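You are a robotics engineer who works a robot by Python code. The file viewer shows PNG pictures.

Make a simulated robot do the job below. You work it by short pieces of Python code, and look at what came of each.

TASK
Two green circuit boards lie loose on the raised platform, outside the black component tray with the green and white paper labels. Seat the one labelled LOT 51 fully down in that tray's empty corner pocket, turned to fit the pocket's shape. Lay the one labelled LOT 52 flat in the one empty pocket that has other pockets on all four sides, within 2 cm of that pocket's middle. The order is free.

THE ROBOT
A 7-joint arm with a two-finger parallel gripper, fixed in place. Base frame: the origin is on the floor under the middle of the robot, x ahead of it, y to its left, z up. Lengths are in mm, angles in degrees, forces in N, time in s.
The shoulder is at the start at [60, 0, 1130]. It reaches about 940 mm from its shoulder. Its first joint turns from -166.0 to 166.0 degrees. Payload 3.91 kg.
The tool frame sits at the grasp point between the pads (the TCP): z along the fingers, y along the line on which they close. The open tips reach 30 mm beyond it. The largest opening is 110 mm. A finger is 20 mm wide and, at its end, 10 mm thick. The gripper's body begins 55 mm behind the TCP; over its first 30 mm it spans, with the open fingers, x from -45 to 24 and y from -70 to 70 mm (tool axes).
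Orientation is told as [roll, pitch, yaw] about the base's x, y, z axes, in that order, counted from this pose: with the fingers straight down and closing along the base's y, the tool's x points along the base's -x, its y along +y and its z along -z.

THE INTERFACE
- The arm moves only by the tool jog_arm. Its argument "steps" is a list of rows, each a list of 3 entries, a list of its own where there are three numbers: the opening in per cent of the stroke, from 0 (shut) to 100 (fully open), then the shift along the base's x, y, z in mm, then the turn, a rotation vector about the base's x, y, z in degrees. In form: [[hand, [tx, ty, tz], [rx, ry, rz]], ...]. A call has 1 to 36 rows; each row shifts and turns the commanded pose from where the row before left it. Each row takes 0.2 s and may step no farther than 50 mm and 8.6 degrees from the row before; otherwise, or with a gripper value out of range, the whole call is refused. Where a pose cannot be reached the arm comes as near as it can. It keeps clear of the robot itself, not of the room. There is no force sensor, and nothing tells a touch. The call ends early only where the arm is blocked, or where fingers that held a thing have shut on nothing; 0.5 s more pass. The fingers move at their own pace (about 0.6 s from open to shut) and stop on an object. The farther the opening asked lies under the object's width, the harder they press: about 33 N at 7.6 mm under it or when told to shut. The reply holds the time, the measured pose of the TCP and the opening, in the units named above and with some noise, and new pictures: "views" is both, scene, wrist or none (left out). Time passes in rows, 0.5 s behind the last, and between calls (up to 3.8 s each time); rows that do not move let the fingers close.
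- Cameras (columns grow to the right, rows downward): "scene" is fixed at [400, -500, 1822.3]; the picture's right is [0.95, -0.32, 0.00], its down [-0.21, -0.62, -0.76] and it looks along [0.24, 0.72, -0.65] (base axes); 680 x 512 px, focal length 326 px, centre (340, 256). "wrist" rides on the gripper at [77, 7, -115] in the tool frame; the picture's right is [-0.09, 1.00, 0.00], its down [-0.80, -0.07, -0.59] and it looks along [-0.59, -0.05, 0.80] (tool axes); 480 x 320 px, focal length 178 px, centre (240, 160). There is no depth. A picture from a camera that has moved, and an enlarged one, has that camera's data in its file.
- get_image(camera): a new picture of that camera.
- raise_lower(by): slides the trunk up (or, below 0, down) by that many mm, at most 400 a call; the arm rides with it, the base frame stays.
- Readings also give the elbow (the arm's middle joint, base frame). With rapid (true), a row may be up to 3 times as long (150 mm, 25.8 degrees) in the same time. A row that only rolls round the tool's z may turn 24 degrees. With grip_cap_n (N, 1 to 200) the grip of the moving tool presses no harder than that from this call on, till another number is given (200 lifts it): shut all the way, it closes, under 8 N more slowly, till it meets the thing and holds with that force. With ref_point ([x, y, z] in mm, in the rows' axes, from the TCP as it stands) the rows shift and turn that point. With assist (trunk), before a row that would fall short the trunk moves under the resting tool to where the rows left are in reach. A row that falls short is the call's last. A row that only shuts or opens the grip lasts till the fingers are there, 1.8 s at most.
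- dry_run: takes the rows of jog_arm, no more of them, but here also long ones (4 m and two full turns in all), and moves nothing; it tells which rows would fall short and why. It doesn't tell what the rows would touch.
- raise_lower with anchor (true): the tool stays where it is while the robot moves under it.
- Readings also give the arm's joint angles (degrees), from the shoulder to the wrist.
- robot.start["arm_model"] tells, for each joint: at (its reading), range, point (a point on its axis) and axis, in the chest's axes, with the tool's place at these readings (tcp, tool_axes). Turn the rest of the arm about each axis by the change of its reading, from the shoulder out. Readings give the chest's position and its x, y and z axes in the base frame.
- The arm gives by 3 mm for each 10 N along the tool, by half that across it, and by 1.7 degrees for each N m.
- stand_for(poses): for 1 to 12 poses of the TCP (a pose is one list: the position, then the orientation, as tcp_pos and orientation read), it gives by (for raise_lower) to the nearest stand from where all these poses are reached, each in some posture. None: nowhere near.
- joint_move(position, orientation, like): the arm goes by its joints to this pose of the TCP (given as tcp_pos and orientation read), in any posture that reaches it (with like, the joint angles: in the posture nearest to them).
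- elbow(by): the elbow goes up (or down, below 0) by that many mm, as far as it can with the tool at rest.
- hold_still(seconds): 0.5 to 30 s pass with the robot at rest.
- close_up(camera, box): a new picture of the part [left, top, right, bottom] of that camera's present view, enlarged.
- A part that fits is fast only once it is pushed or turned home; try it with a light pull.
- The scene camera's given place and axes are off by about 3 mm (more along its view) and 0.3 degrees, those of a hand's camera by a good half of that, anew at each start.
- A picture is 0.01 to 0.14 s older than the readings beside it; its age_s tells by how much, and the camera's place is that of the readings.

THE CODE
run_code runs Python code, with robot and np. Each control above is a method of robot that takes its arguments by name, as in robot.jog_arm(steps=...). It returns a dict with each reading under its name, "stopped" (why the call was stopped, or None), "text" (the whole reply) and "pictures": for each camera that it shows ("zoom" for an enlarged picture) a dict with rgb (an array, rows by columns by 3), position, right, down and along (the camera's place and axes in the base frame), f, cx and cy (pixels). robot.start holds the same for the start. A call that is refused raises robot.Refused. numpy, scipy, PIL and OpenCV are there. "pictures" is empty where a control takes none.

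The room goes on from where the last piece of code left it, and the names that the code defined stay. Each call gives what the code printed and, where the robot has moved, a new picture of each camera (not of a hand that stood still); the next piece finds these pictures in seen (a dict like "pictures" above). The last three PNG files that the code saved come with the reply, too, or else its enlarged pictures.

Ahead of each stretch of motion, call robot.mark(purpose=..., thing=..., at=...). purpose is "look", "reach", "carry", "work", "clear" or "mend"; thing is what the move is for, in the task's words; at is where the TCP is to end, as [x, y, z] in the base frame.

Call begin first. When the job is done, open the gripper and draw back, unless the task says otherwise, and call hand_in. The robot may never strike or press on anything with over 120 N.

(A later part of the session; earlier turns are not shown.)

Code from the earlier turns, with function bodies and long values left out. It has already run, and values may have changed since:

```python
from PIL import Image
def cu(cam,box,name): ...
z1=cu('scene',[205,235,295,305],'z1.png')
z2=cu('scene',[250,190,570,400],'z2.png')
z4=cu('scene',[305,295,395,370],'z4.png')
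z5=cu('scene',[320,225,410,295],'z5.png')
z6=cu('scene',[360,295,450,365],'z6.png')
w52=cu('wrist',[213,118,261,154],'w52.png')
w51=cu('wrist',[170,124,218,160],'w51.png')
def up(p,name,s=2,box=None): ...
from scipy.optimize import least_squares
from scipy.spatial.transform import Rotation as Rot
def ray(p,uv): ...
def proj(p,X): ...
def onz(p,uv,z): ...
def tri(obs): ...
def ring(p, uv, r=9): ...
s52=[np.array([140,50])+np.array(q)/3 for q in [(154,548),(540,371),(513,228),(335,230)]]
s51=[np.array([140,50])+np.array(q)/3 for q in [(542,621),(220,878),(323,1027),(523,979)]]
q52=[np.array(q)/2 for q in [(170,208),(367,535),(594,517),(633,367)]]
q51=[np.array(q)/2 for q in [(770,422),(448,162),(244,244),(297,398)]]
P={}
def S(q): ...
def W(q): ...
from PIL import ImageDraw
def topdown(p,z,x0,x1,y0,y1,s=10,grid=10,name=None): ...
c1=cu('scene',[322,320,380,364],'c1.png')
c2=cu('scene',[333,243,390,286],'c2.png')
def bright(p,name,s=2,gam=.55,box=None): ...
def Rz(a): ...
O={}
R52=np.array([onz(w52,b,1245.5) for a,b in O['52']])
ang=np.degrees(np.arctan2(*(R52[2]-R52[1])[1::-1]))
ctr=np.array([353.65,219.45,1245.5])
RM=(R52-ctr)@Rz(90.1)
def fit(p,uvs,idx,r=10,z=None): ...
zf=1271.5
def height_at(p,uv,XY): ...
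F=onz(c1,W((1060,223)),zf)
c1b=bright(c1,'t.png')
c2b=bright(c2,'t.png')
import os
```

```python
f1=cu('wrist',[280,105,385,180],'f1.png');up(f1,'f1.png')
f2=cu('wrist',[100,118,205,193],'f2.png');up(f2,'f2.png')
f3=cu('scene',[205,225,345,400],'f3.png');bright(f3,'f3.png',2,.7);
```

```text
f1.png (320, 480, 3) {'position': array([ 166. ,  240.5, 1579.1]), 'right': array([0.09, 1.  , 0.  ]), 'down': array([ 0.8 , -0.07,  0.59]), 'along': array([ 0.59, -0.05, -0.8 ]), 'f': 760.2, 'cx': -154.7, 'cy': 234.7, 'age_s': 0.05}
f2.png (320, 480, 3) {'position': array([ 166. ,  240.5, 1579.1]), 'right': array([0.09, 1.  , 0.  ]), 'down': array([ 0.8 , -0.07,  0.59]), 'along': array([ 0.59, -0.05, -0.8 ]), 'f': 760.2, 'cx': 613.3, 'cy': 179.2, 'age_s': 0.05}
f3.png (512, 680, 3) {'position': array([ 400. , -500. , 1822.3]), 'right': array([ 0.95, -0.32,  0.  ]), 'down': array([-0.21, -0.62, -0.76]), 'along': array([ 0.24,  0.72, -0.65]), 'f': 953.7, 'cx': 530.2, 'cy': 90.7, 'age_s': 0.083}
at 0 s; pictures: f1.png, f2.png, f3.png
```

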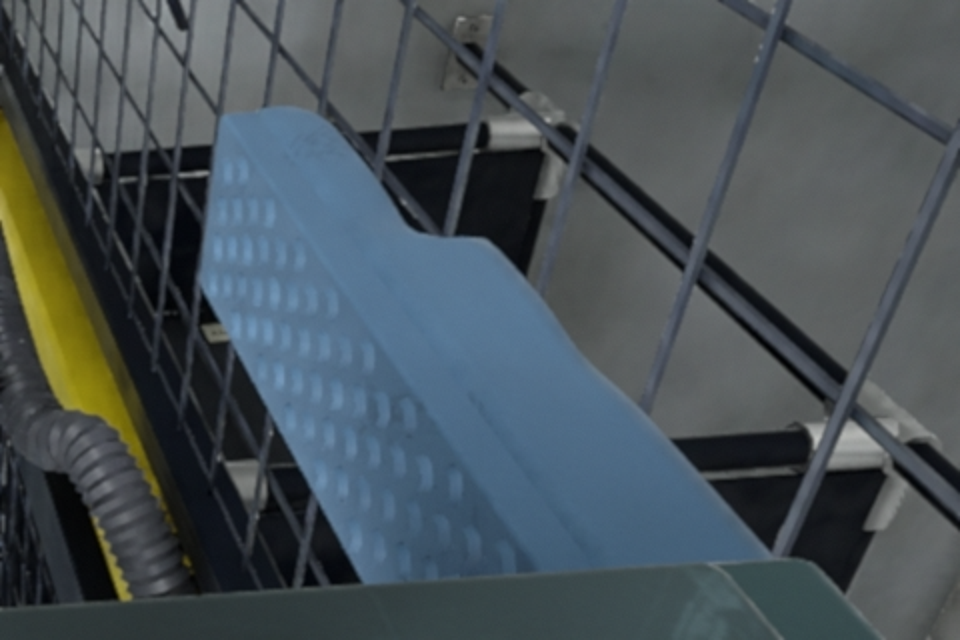

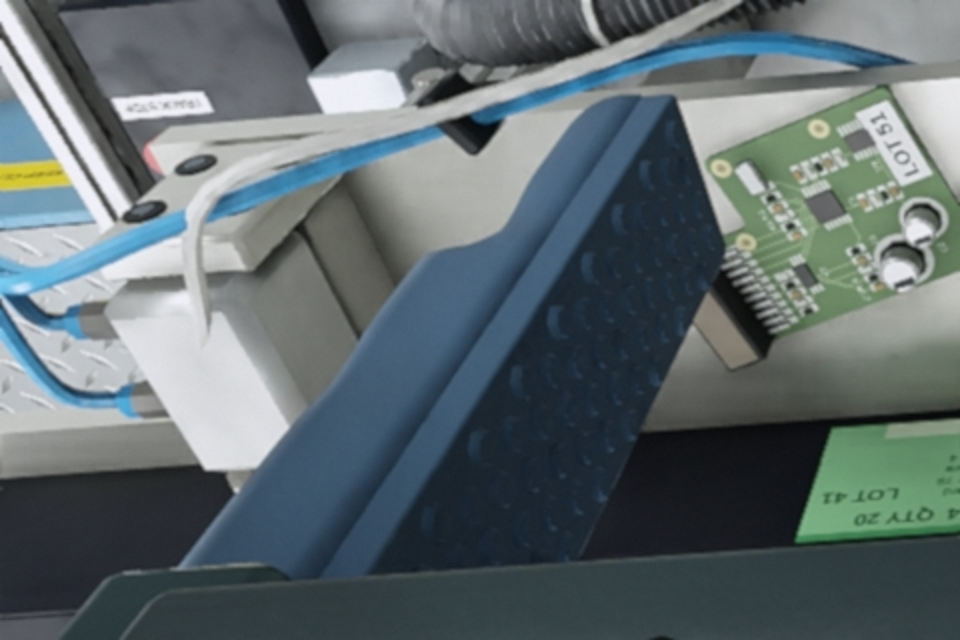

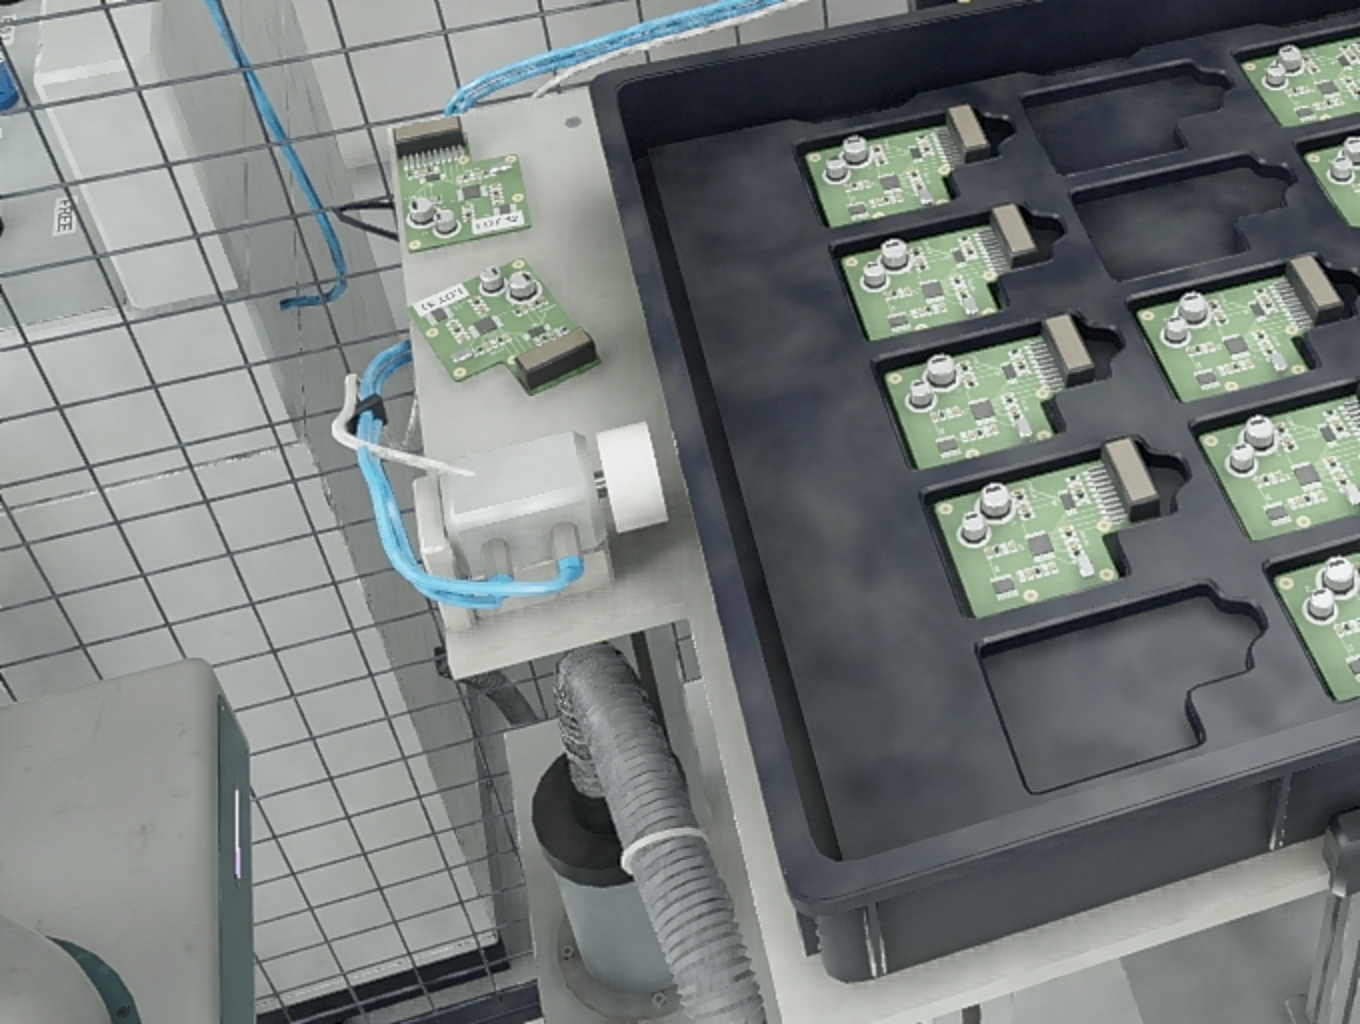

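```python
R0=np.diag([-1.,1,-1])
def Rtool(o): return Rot.from_euler('xyz',o,degrees=True).as_matrix()@R0
T0=np.array(robot.start['tcp_pos']);Rt=Rtool(robot.start['orientation'])
print('cam in tool',Rt.T@(f1['position']-T0))
def ontoolx(p,uv,x=10):
    o,d=ray(p,uv);o=Rt.T@(o-T0);d=Rt.T@d;return o+d*(x-o[0])/d[0]
def ontooly(p,uv,y):
    o,d=ray(p,uv);o=Rt.T@(o-T0);d=Rt.T@d;return o+d*(y-o[1])/d[1]
for q in [(221,115),(260,110),(318,113),(412,230),(487,240),(580,355),(635,400),(770,553),(535,570)]: print(q,ontoolx(f1,W(q)))
print(ontooly(f1,W((221,115)),55),ontooly(f1,W((200,283)),55))
for q in [(672,96),(600,100),(500,230),(428,255),(305,410),(183,563),(372,573)]: print(q,ontoolx(f2,W(q)))
print(ontooly(f2,W((672,96)),-55),ontooly(f2,W((726,250)),-55))
# board poses
def fit2(X):
    s=least_squares(lambda v:(RM@Rz(v[3]).T+v[:3]-X).ravel(),[*X.mean(0),np.degrees(np.arctan2(*(X[2]-X[1])[1::-1]))]);return s.x
B={k:fit2(P[k]) for k in P};print(B)
CON=(np.array([343.35,251.5,1256.7])-B['52'][:3])@Rz(B['52'][3]);print('connector in board',CON)
for k in B: print(k,Rz(B[k][3])@CON+B[k][:3])
print('51 tan',[onz(z1,S(q),1256.3) for q in [(538,968),(772,860),(812,903),(575,1015)]])
print('tray foot',onz(f2,W((700,430)),1243.3),onz(f2,W((900,414)),1243.3))
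print('rim',onz(z1,(409,40),1317),onz(z1,(520,500),1317))
print('clamp',tri([(f3,W((472,474))),(f2,W((203,343)))]))
```

```text
cam in tool [  77.01    7.17 -116.43]
(221, 115) [10.   55.59 29.21]
(260, 110) [10.   59.63 29.66]
(318, 113) [10.   64.83 27.85]
(412, 230) [10.   64.63  2.65]
(487, 240) [10.   69.91 -0.07]
(580, 355) [ 10.    69.2  -18.46]
(635, 400) [ 10.    70.21 -24.73]
(770, 553) [ 10.    70.04 -42.12]
(535, 570) [ 10.    55.44 -42.28]
[10.82 55.   27.43] [-8.37 55.   27.29]
(672, 96) [ 10.   -56.75  28.06]
(600, 100) [ 10.   -64.63  28.5 ]
(500, 230) [ 10.   -65.19   2.54]
(428, 255) [ 10.   -70.44  -1.  ]
(305, 410) [ 10.   -70.57 -23.41]
(183, 563) [ 10.   -70.71 -40.38]
(372, 573) [ 10.   -56.2  -42.65]
[ 11.84 -55.    24.1 ] [ -7.14 -55.    24.75]
{'52': array([ 353.81,  219.49, 1245.43,   90.  ]), '51': array([ 360.79,  115.53, 1245.02,  -72.22])}
connector in board [32.01 10.46 11.27]
52 [ 343.35  251.5  1256.7 ]
51 [ 380.52   88.24 1256.29]
51 tan [array([ 365.66,   87.87, 1256.3 ]), array([ 392.26,   96.31, 1256.3 ]), array([ 395.49,   88.16, 1256.3 ]), array([ 368.62,   79.4 , 1256.3 ])]
tray foot [ 425.23   67.69 1243.3 ] [ 424.55  125.57 1243.3 ]
rim [ 417.37  175.16 1317.  ] [ 416.17  -42.83 1317.  ]
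clamp (array([ 346.74,   -9.09, 1298.57]), [np.float64(0.8137326320245339), np.float64(0.8137326320244499)])
at 0 s; pictures: none, as the robot has not moved
```

```python
wp=[([343.35,251.5,1304],0),([343.35,251.5,1282],0),([343.35,251.5,1380],0),([678,66,1380],-90),([678,66,1311],-90),([678,66,1375],-90),([380.5,88.2,1375],17.8),([380.5,88.2,1282],17.8),([380.5,88.2,1380],17.8),([572,-144,1380],90),([572,-144,1311],90),([572,-144,1420],90)]
rows=[];p=T0.copy();y=0
for q,a in wp:
    rows.append([25,list(np.array(q)-p),[0,0,a-y]]);p=np.array(q,float);y=a
r=robot.dry_run(steps=rows);print(r['text'])
from scipy.interpolate import BSpline
def bez(pts,t):
    pts=np.array(pts,float);n=len(pts);k=min(3,n-1)
    kn=np.r_[[0]*k,np.linspace(0,1,n-k+1),[1]*k]
    return BSpline(kn,pts,k)(t)
def prof(n,acc=.3):
    t=(np.arange(n*20)+.5)/(n*20);v=np.clip(np.minimum(t,1-t)/acc,0,1);v=np.sin(v*np.pi/2)
    s=np.r_[0,np.cumsum(v)];return (s/s[-1])[::20]
def path(pts,n,wy=4.0):
    # pts: control points [x,y,z,yaw]; even pace in a mixed length, soft start and stop
    C=bez(pts,np.linspace(0,1,2000));d=np.diff(C,axis=0)
    L=np.r_[0,np.cumsum(np.sqrt((d[:,:3]**2).sum(1)+(wy*d[:,3])**2))]
    s=prof(n)*L[-1]
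    return np.stack([np.interp(s,L,C[:,i]) for i in range(4)],1)
def torows(Q,hand):
    D=np.diff(Q,axis=0);h=np.broadcast_to(hand,len(D))
    assert np.linalg.norm(D[:,:3],axis=1).max()<50 and np.abs(D[:,3]).max()<8.6,(np.linalg.norm(D[:,:3],axis=1).max(),np.abs(D[:,3]).max())
    return [[float(a),[float(x) for x in d[:3]],[0.,0.,float(d[3])]] for a,d in zip(h,D)]
Q=path([[*T0,-.1],[325,248,1420,0],[343.35,251.5,1365,0],[343.35,251.5,1304,0]],8);print(Q)
```

```text
would fall short: row 4, 5, 6, 7, 12 (row 4: joint 6 at its end (1 is at the shoulder); short by 65.0 mm and 15.0 degrees; no clear posture reaches the last pose from here; it does with the tool turned by [0.0, -30.0, 0.0] degrees about the base axes; with assist the robot looks for a place from which the rows are in reach)
[[ 243.2   233.2  1462.8    -0.1 ]
 [ 251.98  234.79 1458.02   -0.09]
 [ 273.86  238.76 1444.19   -0.06]
 [ 298.12  243.17 1423.97   -0.04]
 [ 318.36  246.87 1399.45   -0.02]
 [ 332.78  249.53 1371.01   -0.01]
 [ 340.73  251.01 1340.18   -0.  ]
 [ 343.17  251.47 1314.12   -0.  ]
 [ 343.35  251.5  1304.      0.  ]]
at 0 s; pictures: scene, wrist
```

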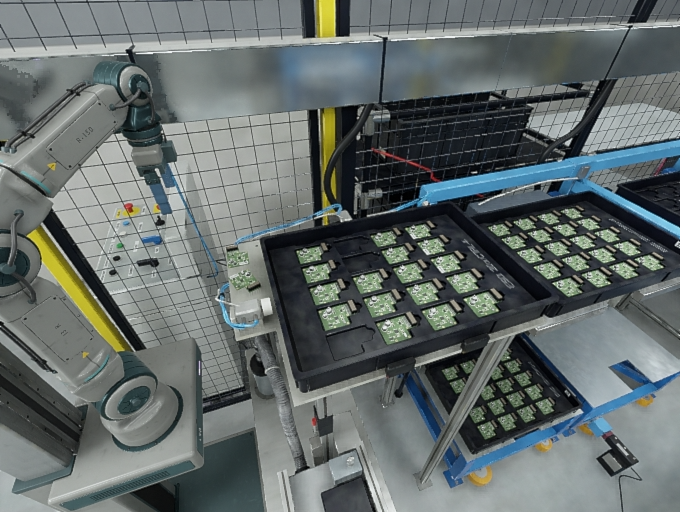

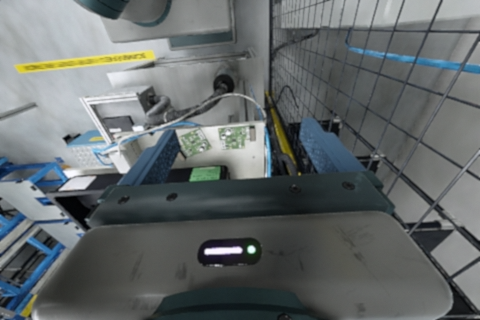

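```python
AM=robot.start['arm_model']
def fk(q,cz=1130.4,full=False):
    R=np.eye(3);t=np.zeros(3);pts=[]
    for a0,p,ax,a in zip(AM['at'],AM['point'],AM['axis'],q):
        p=np.array(p);ax=np.array(ax)/np.linalg.norm(ax);pts.append(R@p+t+[0,0,cz])
        Ri=Rot.from_rotvec(ax*np.radians(a-a0)).as_matrix()
        t=t+R@(p-Ri@p);R=R@Ri
    X=R@np.array(AM['tcp'])+t+[0,0,cz];Rr=R@np.array(AM['tool_axes']).T
    return (X,Rr,np.array(pts)) if full else (X,Rr)
rg=np.array(AM['range'])
def ik(X,o,q0,cz):
    Rg=Rtool(o)
    def f(q):
        x,R=fk(q,cz);return np.r_[x-X,300*Rot.from_matrix(R@Rg.T).as_rotvec(),.003*(q-q0)]
    s=least_squares(f,np.clip(q0,rg[:,0]+.1,rg[:,1]-.1),bounds=(rg[:,0],rg[:,1]));return s.x,np.linalg.norm(s.fun[:6])
q0=np.array([-5,40,0,40,0,100,90.])
for cz in (1130.4,1165.4):
    for X in ([678,66,1311],[678,66,1325],[678,66,1335],[678,66,1345],[640,80,1350],[600,110,1370],[572,-144,1380]):
        print(cz,X,*ik(np.array(X,float),[0,0,-90],q0,cz))
for z in (1311,1325,1335,1345):
    print(z,robot.stand_for(poses=[[678,66,z,0,0,-90]])['text'])
print(robot.stand_for(poses=[[572,-144,1311,0,0,90],[572,-144,1380,0,0,90]])['text'])
```

```text
1130.4 [678, 66, 1311] [ -6.21  47.95  -0.49  21.34   0.39 110.7   96.02] 0.0005604746587865772
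1130.4 [678, 66, 1325] [ -6.07  50.43   0.22  14.12  -0.19 115.    96.13] 4.4242886704354545
1130.4 [678, 66, 1335] [ -6.08  49.51   0.19  14.56  -0.16 115.    96.13] 9.220164838796661
1130.4 [678, 66, 1345] [ -6.08  48.62   0.17  14.94  -0.14 115.    96.13] 14.113858589909668
1130.4 [640, 80, 1350] [ -8.04  38.98  -0.56  31.43   0.37 109.58  97.73] 0.00013186133242558897
1130.4 [600, 110, 1370] [-11.55  30.8   -0.04  42.37   0.02 106.83 101.52] 3.383439702131959e-05
1130.4 [572, -144, 1380] [ 13.56  26.98  -4.24  47.03   2.   106.04  73.21] 6.862067174200514e-05
1165.4 [678, 66, 1311] [-6.38 41.93 -0.74 38.9   0.5  99.17 95.91] 1.618775576426055e-05
1165.4 [678, 66, 1325] [ -6.33  43.42  -0.68  33.76   0.48 102.82  95.94] 8.393239308920765e-05
1165.4 [678, 66, 1335] [ -6.28  44.99  -0.62  29.05   0.46 105.95  95.97] 0.00018484827464035269
1165.4 [678, 66, 1345] [ -6.22  47.56  -0.51  22.29   0.4  110.15  96.01] 0.00048487573174139427
1165.4 [640, 80, 1350] [ -8.12  34.75  -0.58  45.11   0.33 100.14  97.7 ] 4.6615866265530215e-05
1165.4 [600, 110, 1370] [-11.41  27.89   0.22  53.23  -0.1   98.88 101.59] 9.601808152804349e-05
1165.4 [572, -144, 1380] [12.65 24.43 -5.22 57.14  2.18 98.51 72.92] 0.00011581056204411134
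1311 by: None
1325 by: None
1335 by: None
1345 by: None
by: None
at 0 s; pictures: scene, wrist
```

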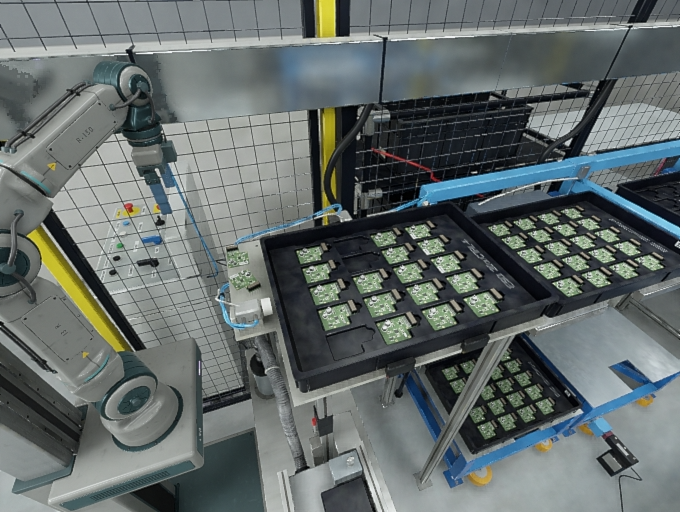

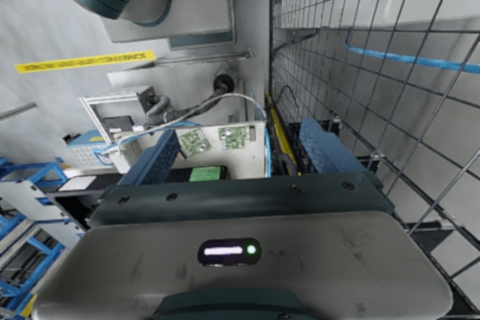

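```python
def dry(wp,dz=0,p0=None,y0=0):
    rows=[];p=(T0 if p0 is None else np.array(p0)).copy();y=y0
    for q,a in wp:
        q=np.array(q,float)-[0,0,dz]
        rows.append([25,[float(v) for v in q-p],[0,0,float(a-y)]]);p=q;y=a
    return robot.dry_run(steps=rows)['text']
wp=[([343.35,251.5,1304],0),([343.35,251.5,1282],0),([343.35,251.5,1380],0),([560,130,1375],-70),([678,66,1335],-90),([678,66,1311],-90),([678,66,1335],-90),([560,70,1375],-50),([380.5,88.2,1375],17.8),([380.5,88.2,1282],17.8),([380.5,88.2,1380],17.8),([572,-144,1375],90),([572,-144,1311],90),([572,-144,1360],90),([500,-100,1430],90)]
for dz in (0,20,30,35): print(dz,dry(wp,dz))
print(robot.stand_for(poses=[[572,-144,1311,0,0,90]])['text'],robot.stand_for(poses=[[343,251,1282,0,0,0]])['text'])
```

```text
0 would fall short: row 5, 7 (row 5: joint 6 at its end (1 is at the shoulder); short by 22.0 mm and 3.0 degrees; another posture of the arm reaches the last pose; with assist the robot looks for a place from which the rows are in reach)
20 every row is in reach
30 every row is in reach
35 every row is in reach
by: 0.0 by: 0.0
at 0 s; pictures: scene, wrist
```

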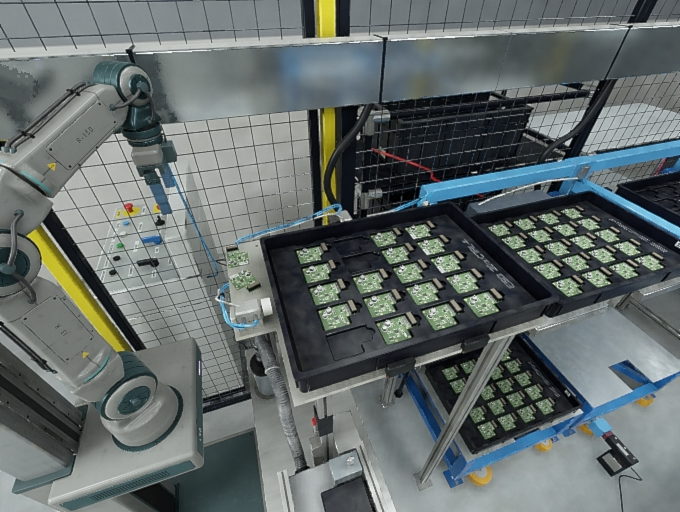

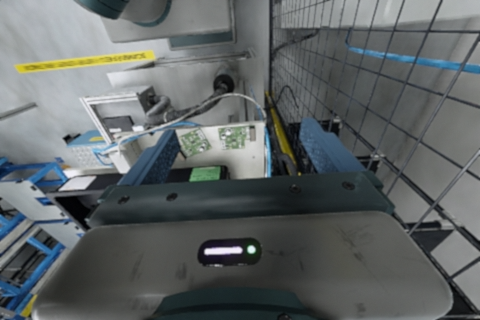

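```python
robot.mark(purpose='reach',thing='board LOT 52',at=[343.4,251.5,1282])
rows=torows(Q,[88,74,60,46,34,24,24,24])
r=robot.jog_arm(steps=rows);print(r['text']);cmd=Q[-1].copy();rA=r
wa=cu('wrist',[130,85,290,192],'wa.png');up(wa,'wa.png')
sa=cu('scene',[200,222,272,276],'sa.png');up(sa,'sa.png')
```

```text
t: 2.1
tcp_pos: [344.0, 251.5, 1303.7]
orientation: [-0.1, 0.2, 0.0]
width: 26.4
joint angles: [-30.5, -1.6, 10.7, 98.1, 0.3, 83.7, 41.1]
elbow: [82.1, 19.0, 1512.2]
joints allow a turn about the tool's z of: [130.0, -210.0]
trunk travel left (down, up): [-575.0, 35.0]
chest position: [0.2, 0.5, 1130.4]
chest axes: [[1.0, 0.0, 0.0], [0.0, 1.0, -0.0001], [0.0, 0.0001, 1.0]]
wa.png (320, 480, 3) {'position': array([ 268.6,  258.3, 1419.7]), 'right': array([ 0.09,  1.  , -0.  ]), 'down': array([ 0.8 , -0.07,  0.59]), 'along': array([ 0.59, -0.05, -0.81]), 'f': 532.9, 'cx': 329.7, 'cy': 224.3, 'age_s': 0.019}
sa.png (512, 680, 3) {'position': array([ 400. , -500. , 1822.3]), 'right': array([ 0.95, -0.32,  0.  ]), 'down': array([-0.21, -0.62, -0.76]), 'along': array([ 0.24,  0.72, -0.65]), 'f': 3078.6, 'cx': 1322.2, 'cy': 322.1, 'age_s': 0.053}
at 2 s; pictures: scene, wrist, wa.png, sa.png
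```

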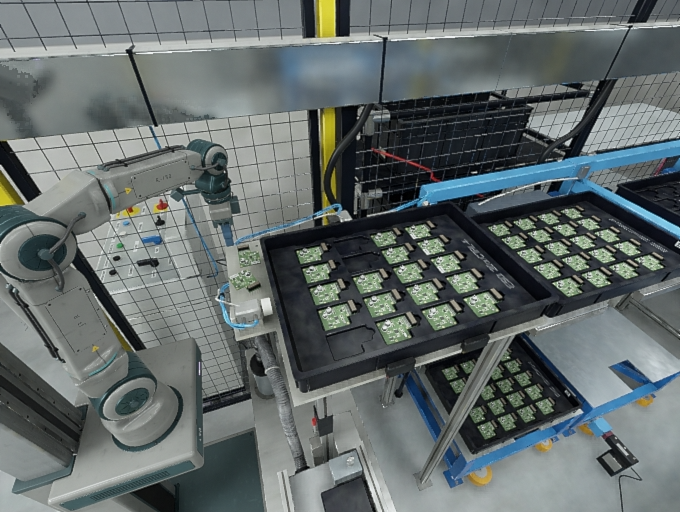

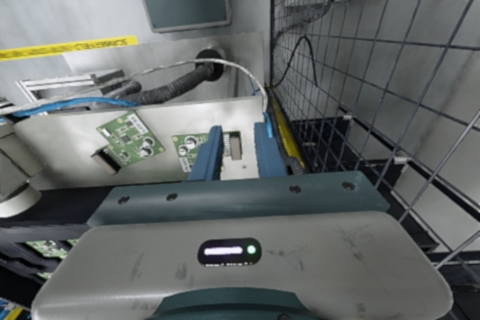

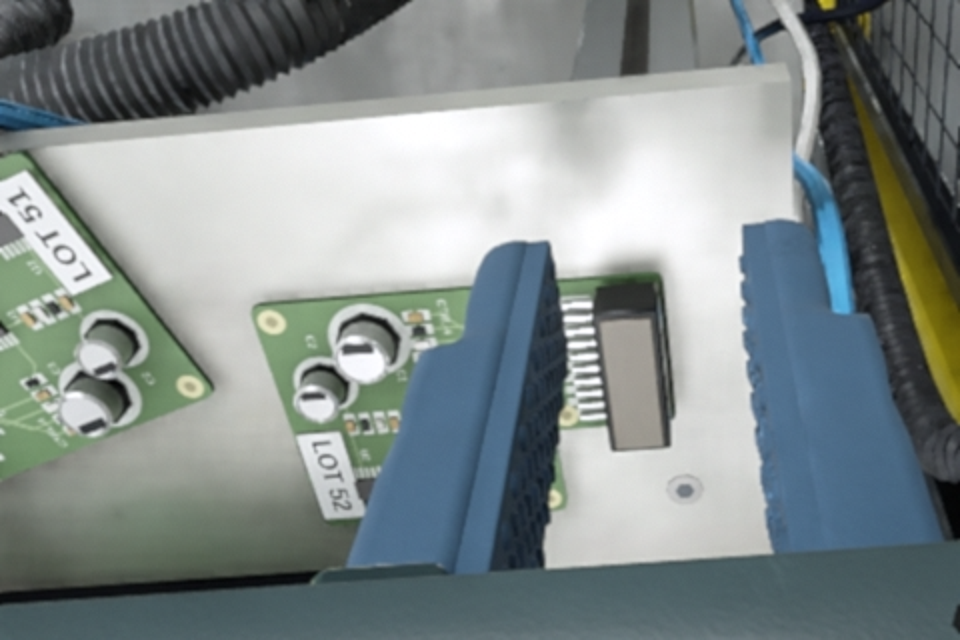

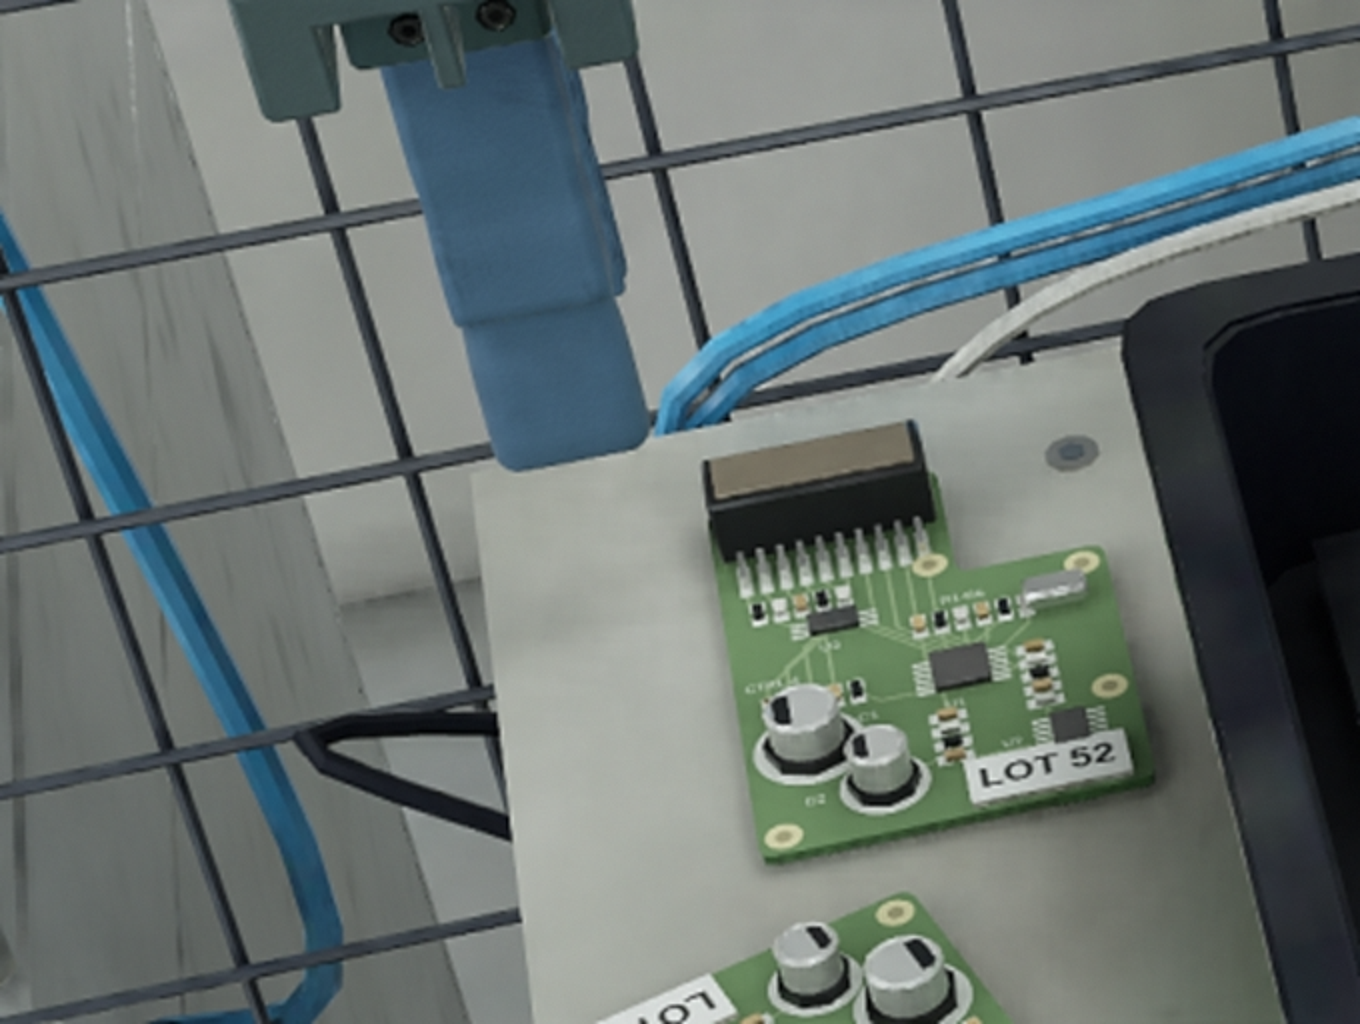

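```python
z1b=cu('scene',[205,235,295,305],'z1b.png');up(z1b,'z1b.png',2)
wb=cu('wrist',[85,100,199,176],'wb.png');up(wb,'wb.png')
z2b=cu('scene',[250,190,570,400],'z2b.png')
```

```text
z1b.png (512, 680, 3) {'position': array([ 400. , -500. , 1822.3]), 'right': array([ 0.95, -0.32,  0.  ]), 'down': array([-0.21, -0.62, -0.76]), 'along': array([ 0.24,  0.72, -0.65]), 'f': 2384.2, 'cx': 998.3, 'cy': 153.6, 'age_s': 0.053}
wb.png (320, 480, 3) {'position': array([ 268.6,  258.3, 1419.7]), 'right': array([ 0.09,  1.  , -0.  ]), 'down': array([ 0.8 , -0.07,  0.59]), 'along': array([ 0.59, -0.05, -0.81]), 'f': 750.2, 'cx': 652.6, 'cy': 252.6, 'age_s': 0.019}
z2b.png (512, 680, 3) {'position': array([ 400. , -500. , 1822.3]), 'right': array([ 0.95, -0.32,  0.  ]), 'down': array([-0.21, -0.62, -0.76]), 'along': array([ 0.24,  0.72, -0.65]), 'f': 692.7, 'cx': 191.2, 'cy': 173.1, 'age_s': 0.053}
at 2 s; pictures: z1b.png, wb.png, z2b.png
```

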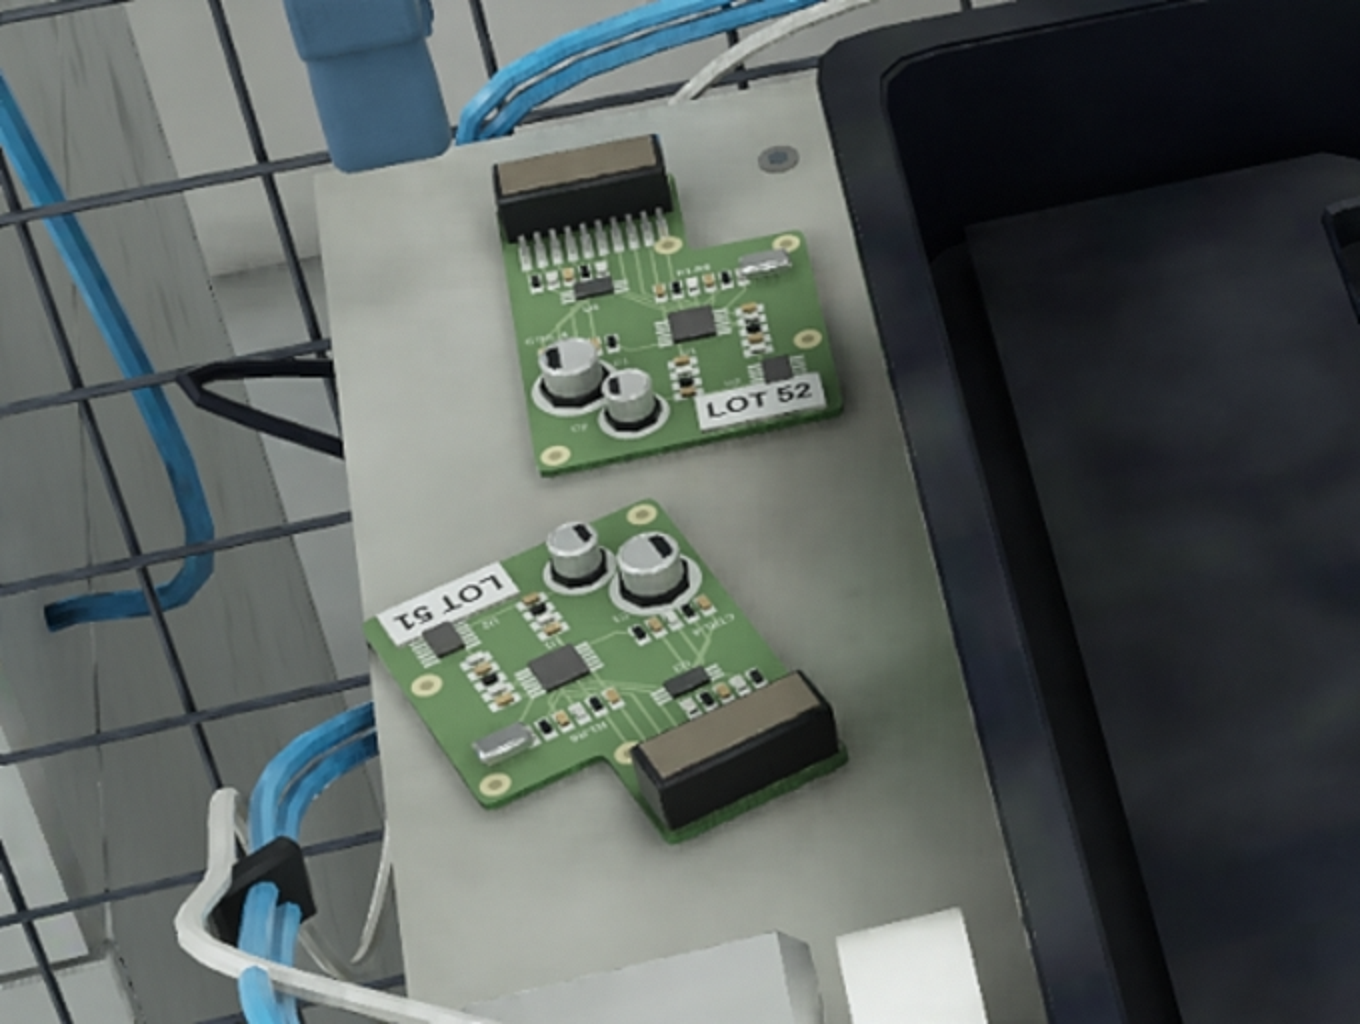

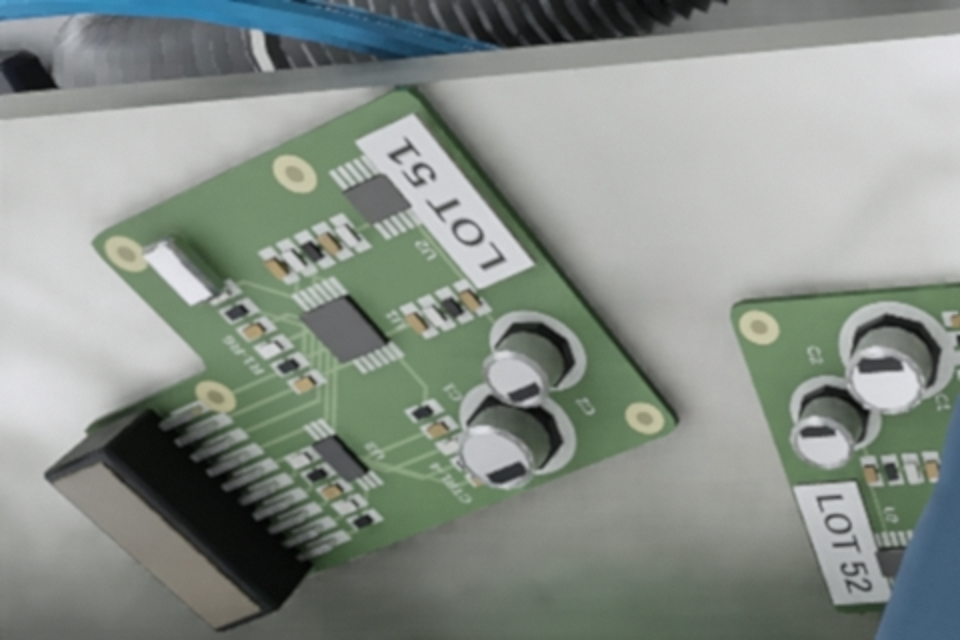

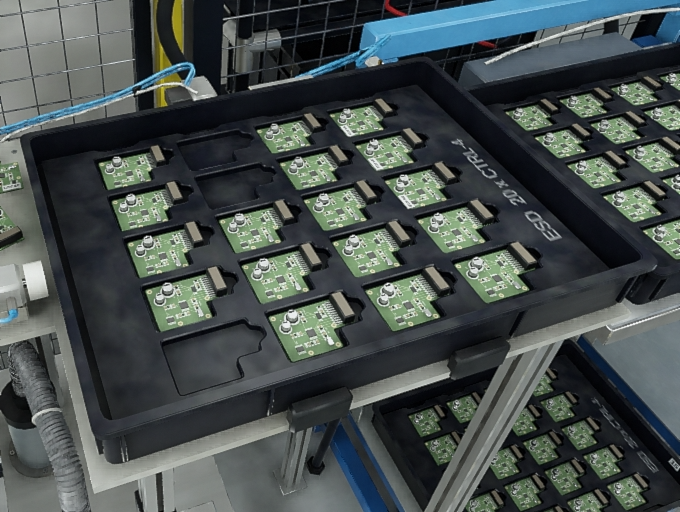

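```python
wc=cu('wrist',[200,115,284,171],'wc.png');up(wc,'wc.png',3)
n52=[ring(z1b,W(q),11) for q in [(555,456),(807,339),(787,244),(667,245)]]
X52=np.array([onz(z1b,u,1245.4) for u in n52]);B['52']=fit2(X52);print(X52,B['52'],Rz(B['52'][3])@CON+B['52'][:3])
b51=[ring(wb,W(q),16) for q in [(645,418),(295,174),(125,253),(215,396)]];print(b51)
for i in range(4):
    print(tri([(wb,b51[i]),(z1,O['51'][i][0])]),tri([(wb,b51[i]),(w51,O['51'][i][1])]))
a52=ring(wb,W((759,327)),16)
print(tri([(wb,a52),(z1b,n52[0])]))
def overlay(p,polys,name,s=2,gam=1,box=None):
    im=Image.fromarray((255*(p['rgb']/255.)**gam).astype(np.uint8));im=im.resize((im.width*s,im.height*s),Image.BICUBIC);d=ImageDraw.Draw(im)
    for X,c in polys:
        uv=proj(p,np.array(X))*s-.5;d.line([tuple(u) for u in uv]+[tuple(uv[0])],fill=c)
    if box: im=im.crop(box)
    im.save(name)
def fingers(r):
    T=np.array(r['tcp_pos']);R=Rtool(r['orientation']);w=r['width']/2;out=[]
    for sg in (1,-1):
        out.append((np.array([[10,sg*w,30],[10,sg*(w+10),30],[-10,sg*(w+10),30],[-10,sg*w,30]])@R.T+T,(255,0,0)))
        out.append((np.array([[10,sg*w,30],[10,sg*(w+10),30],[10,sg*(w+10),0],[10,sg*w,0]])@R.T+T,(255,255,0)))
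    return out
def conn(b):
    return [((np.array([[-5.5,-15,0],[5.5,-15,0],[5.5,15,0],[-5.5,15,0]])+CON)@Rz(b[3]).T+b[:3],(255,0,255))]
overlay(wc,fingers(rA)+conn(B['52']),'wc.png',3);overlay(sa,fingers(rA)+conn(B['52']),'sa.png',3,box=(600,300,1500,900))
```

```text
wc.png (320, 480, 3) {'position': array([ 268.6,  258.3, 1419.7]), 'right': array([ 0.09,  1.  , -0.  ]), 'down': array([ 0.8 , -0.07,  0.59]), 'along': array([ 0.59, -0.05, -0.81]), 'f': 1018.2, 'cx': 228.6, 'cy': 257.1, 'age_s': 0.019}
[[ 359.53  176.65 1245.4 ]
 [ 406.73  193.96 1245.4 ]
 [ 406.94  222.76 1245.4 ]
 [ 385.79  229.34 1245.4 ]] [ 383.29  212.25 1245.4    89.77] [ 372.96  244.3  1256.67]
[array([322.44, 209.11]), array([147.42,  87.02]), array([ 62.92, 126.99]), array([107.95, 198.27])]
(array([ 372.64,  156.78, 1245.08]), [np.float64(0.4100182117108302), np.float64(0.41001821171075803)]) (array([ 373.48,  156.24, 1243.89]), [np.float64(0.272950905390581), np.float64(0.2729509053906384)])
(array([ 333.37,  125.85, 1244.99]), [np.float64(0.7731962044161936), np.float64(0.7731962044161067)]) (array([ 334.5 ,  124.82, 1243.23]), [np.float64(0.3176865112786395), np.float64(0.3176865112788532)])
(array([ 342.09,   98.63, 1244.77]), [np.float64(0.7792285781856962), np.float64(0.7792285781857617)]) (array([ 343.12,   97.72, 1243.48]), [np.float64(0.2929972678620331), np.float64(0.29299726786219454)])
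(array([ 363.89,   99.01, 1244.72]), [np.float64(0.730397358030404), np.float64(0.7303973580305861)]) (array([ 365.08,   98.05, 1243.47]), [np.float64(0.23783214038191358), np.float64(0.2378321403820932)])
(array([ 359.9 ,  177.02, 1245.34]), [np.float64(0.4268587229880366), np.float64(0.4268587229880328)])
at 2 s; pictures: wc.png, sa.png
```

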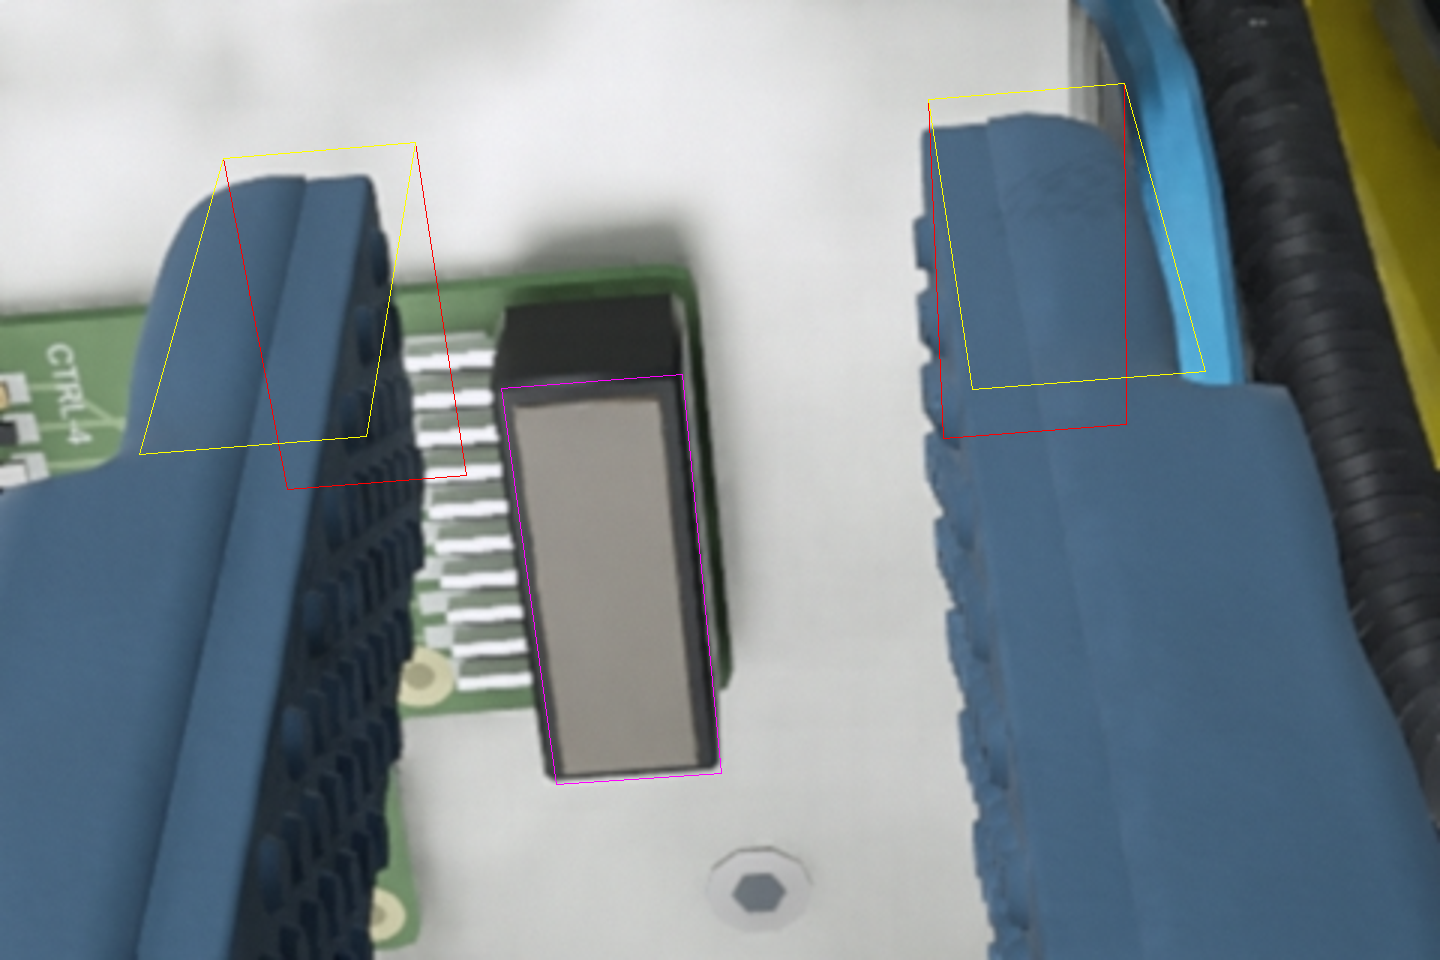

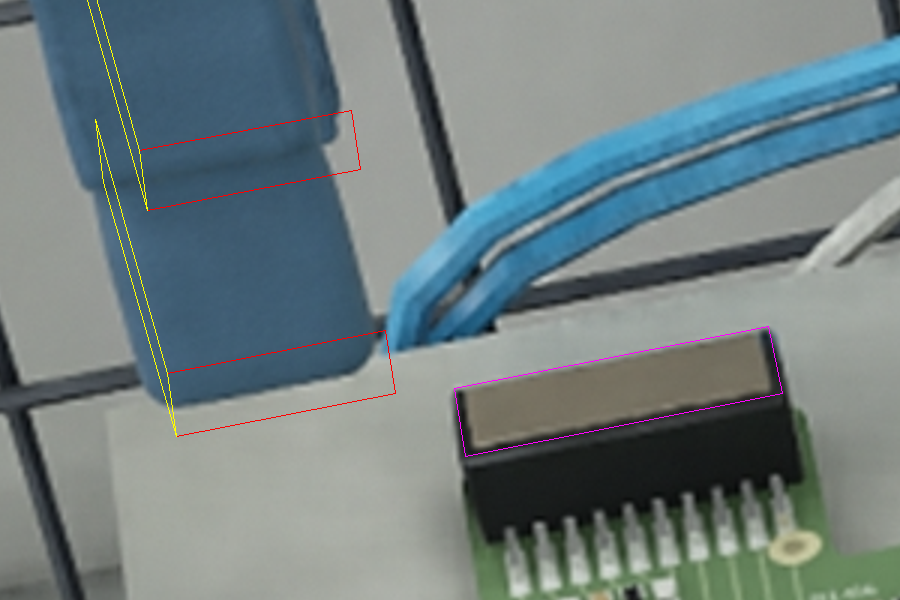

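```python
k1=cu('wrist',[205,115,268,157],'k1.png');up(k1,'k1.png',3)
k2=cu('wrist',[165,125,228,167],'k2.png');os.remove('k2.png')
up(f1,'f1.png',8,(80,35,200,160));up(f2,'f2.png',8,(270,25,390,150))
```

```text
k1.png (320, 480, 3) {'position': array([ 268.6,  258.3, 1419.7]), 'right': array([ 0.09,  1.  , -0.  ]), 'down': array([ 0.8 , -0.07,  0.59]), 'along': array([ 0.59, -0.05, -0.81]), 'f': 1357.5, 'cx': 266.7, 'cy': 342.9, 'age_s': 0.019}
k2.png (320, 480, 3) {'position': array([ 268.6,  258.3, 1419.7]), 'right': array([ 0.09,  1.  , -0.  ]), 'down': array([ 0.8 , -0.07,  0.59]), 'along': array([ 0.59, -0.05, -0.81]), 'f': 1357.5, 'cx': 571.4, 'cy': 266.7, 'age_s': 0.019}
at 2 s; pictures: k1.png, f1.png, f2.png
```

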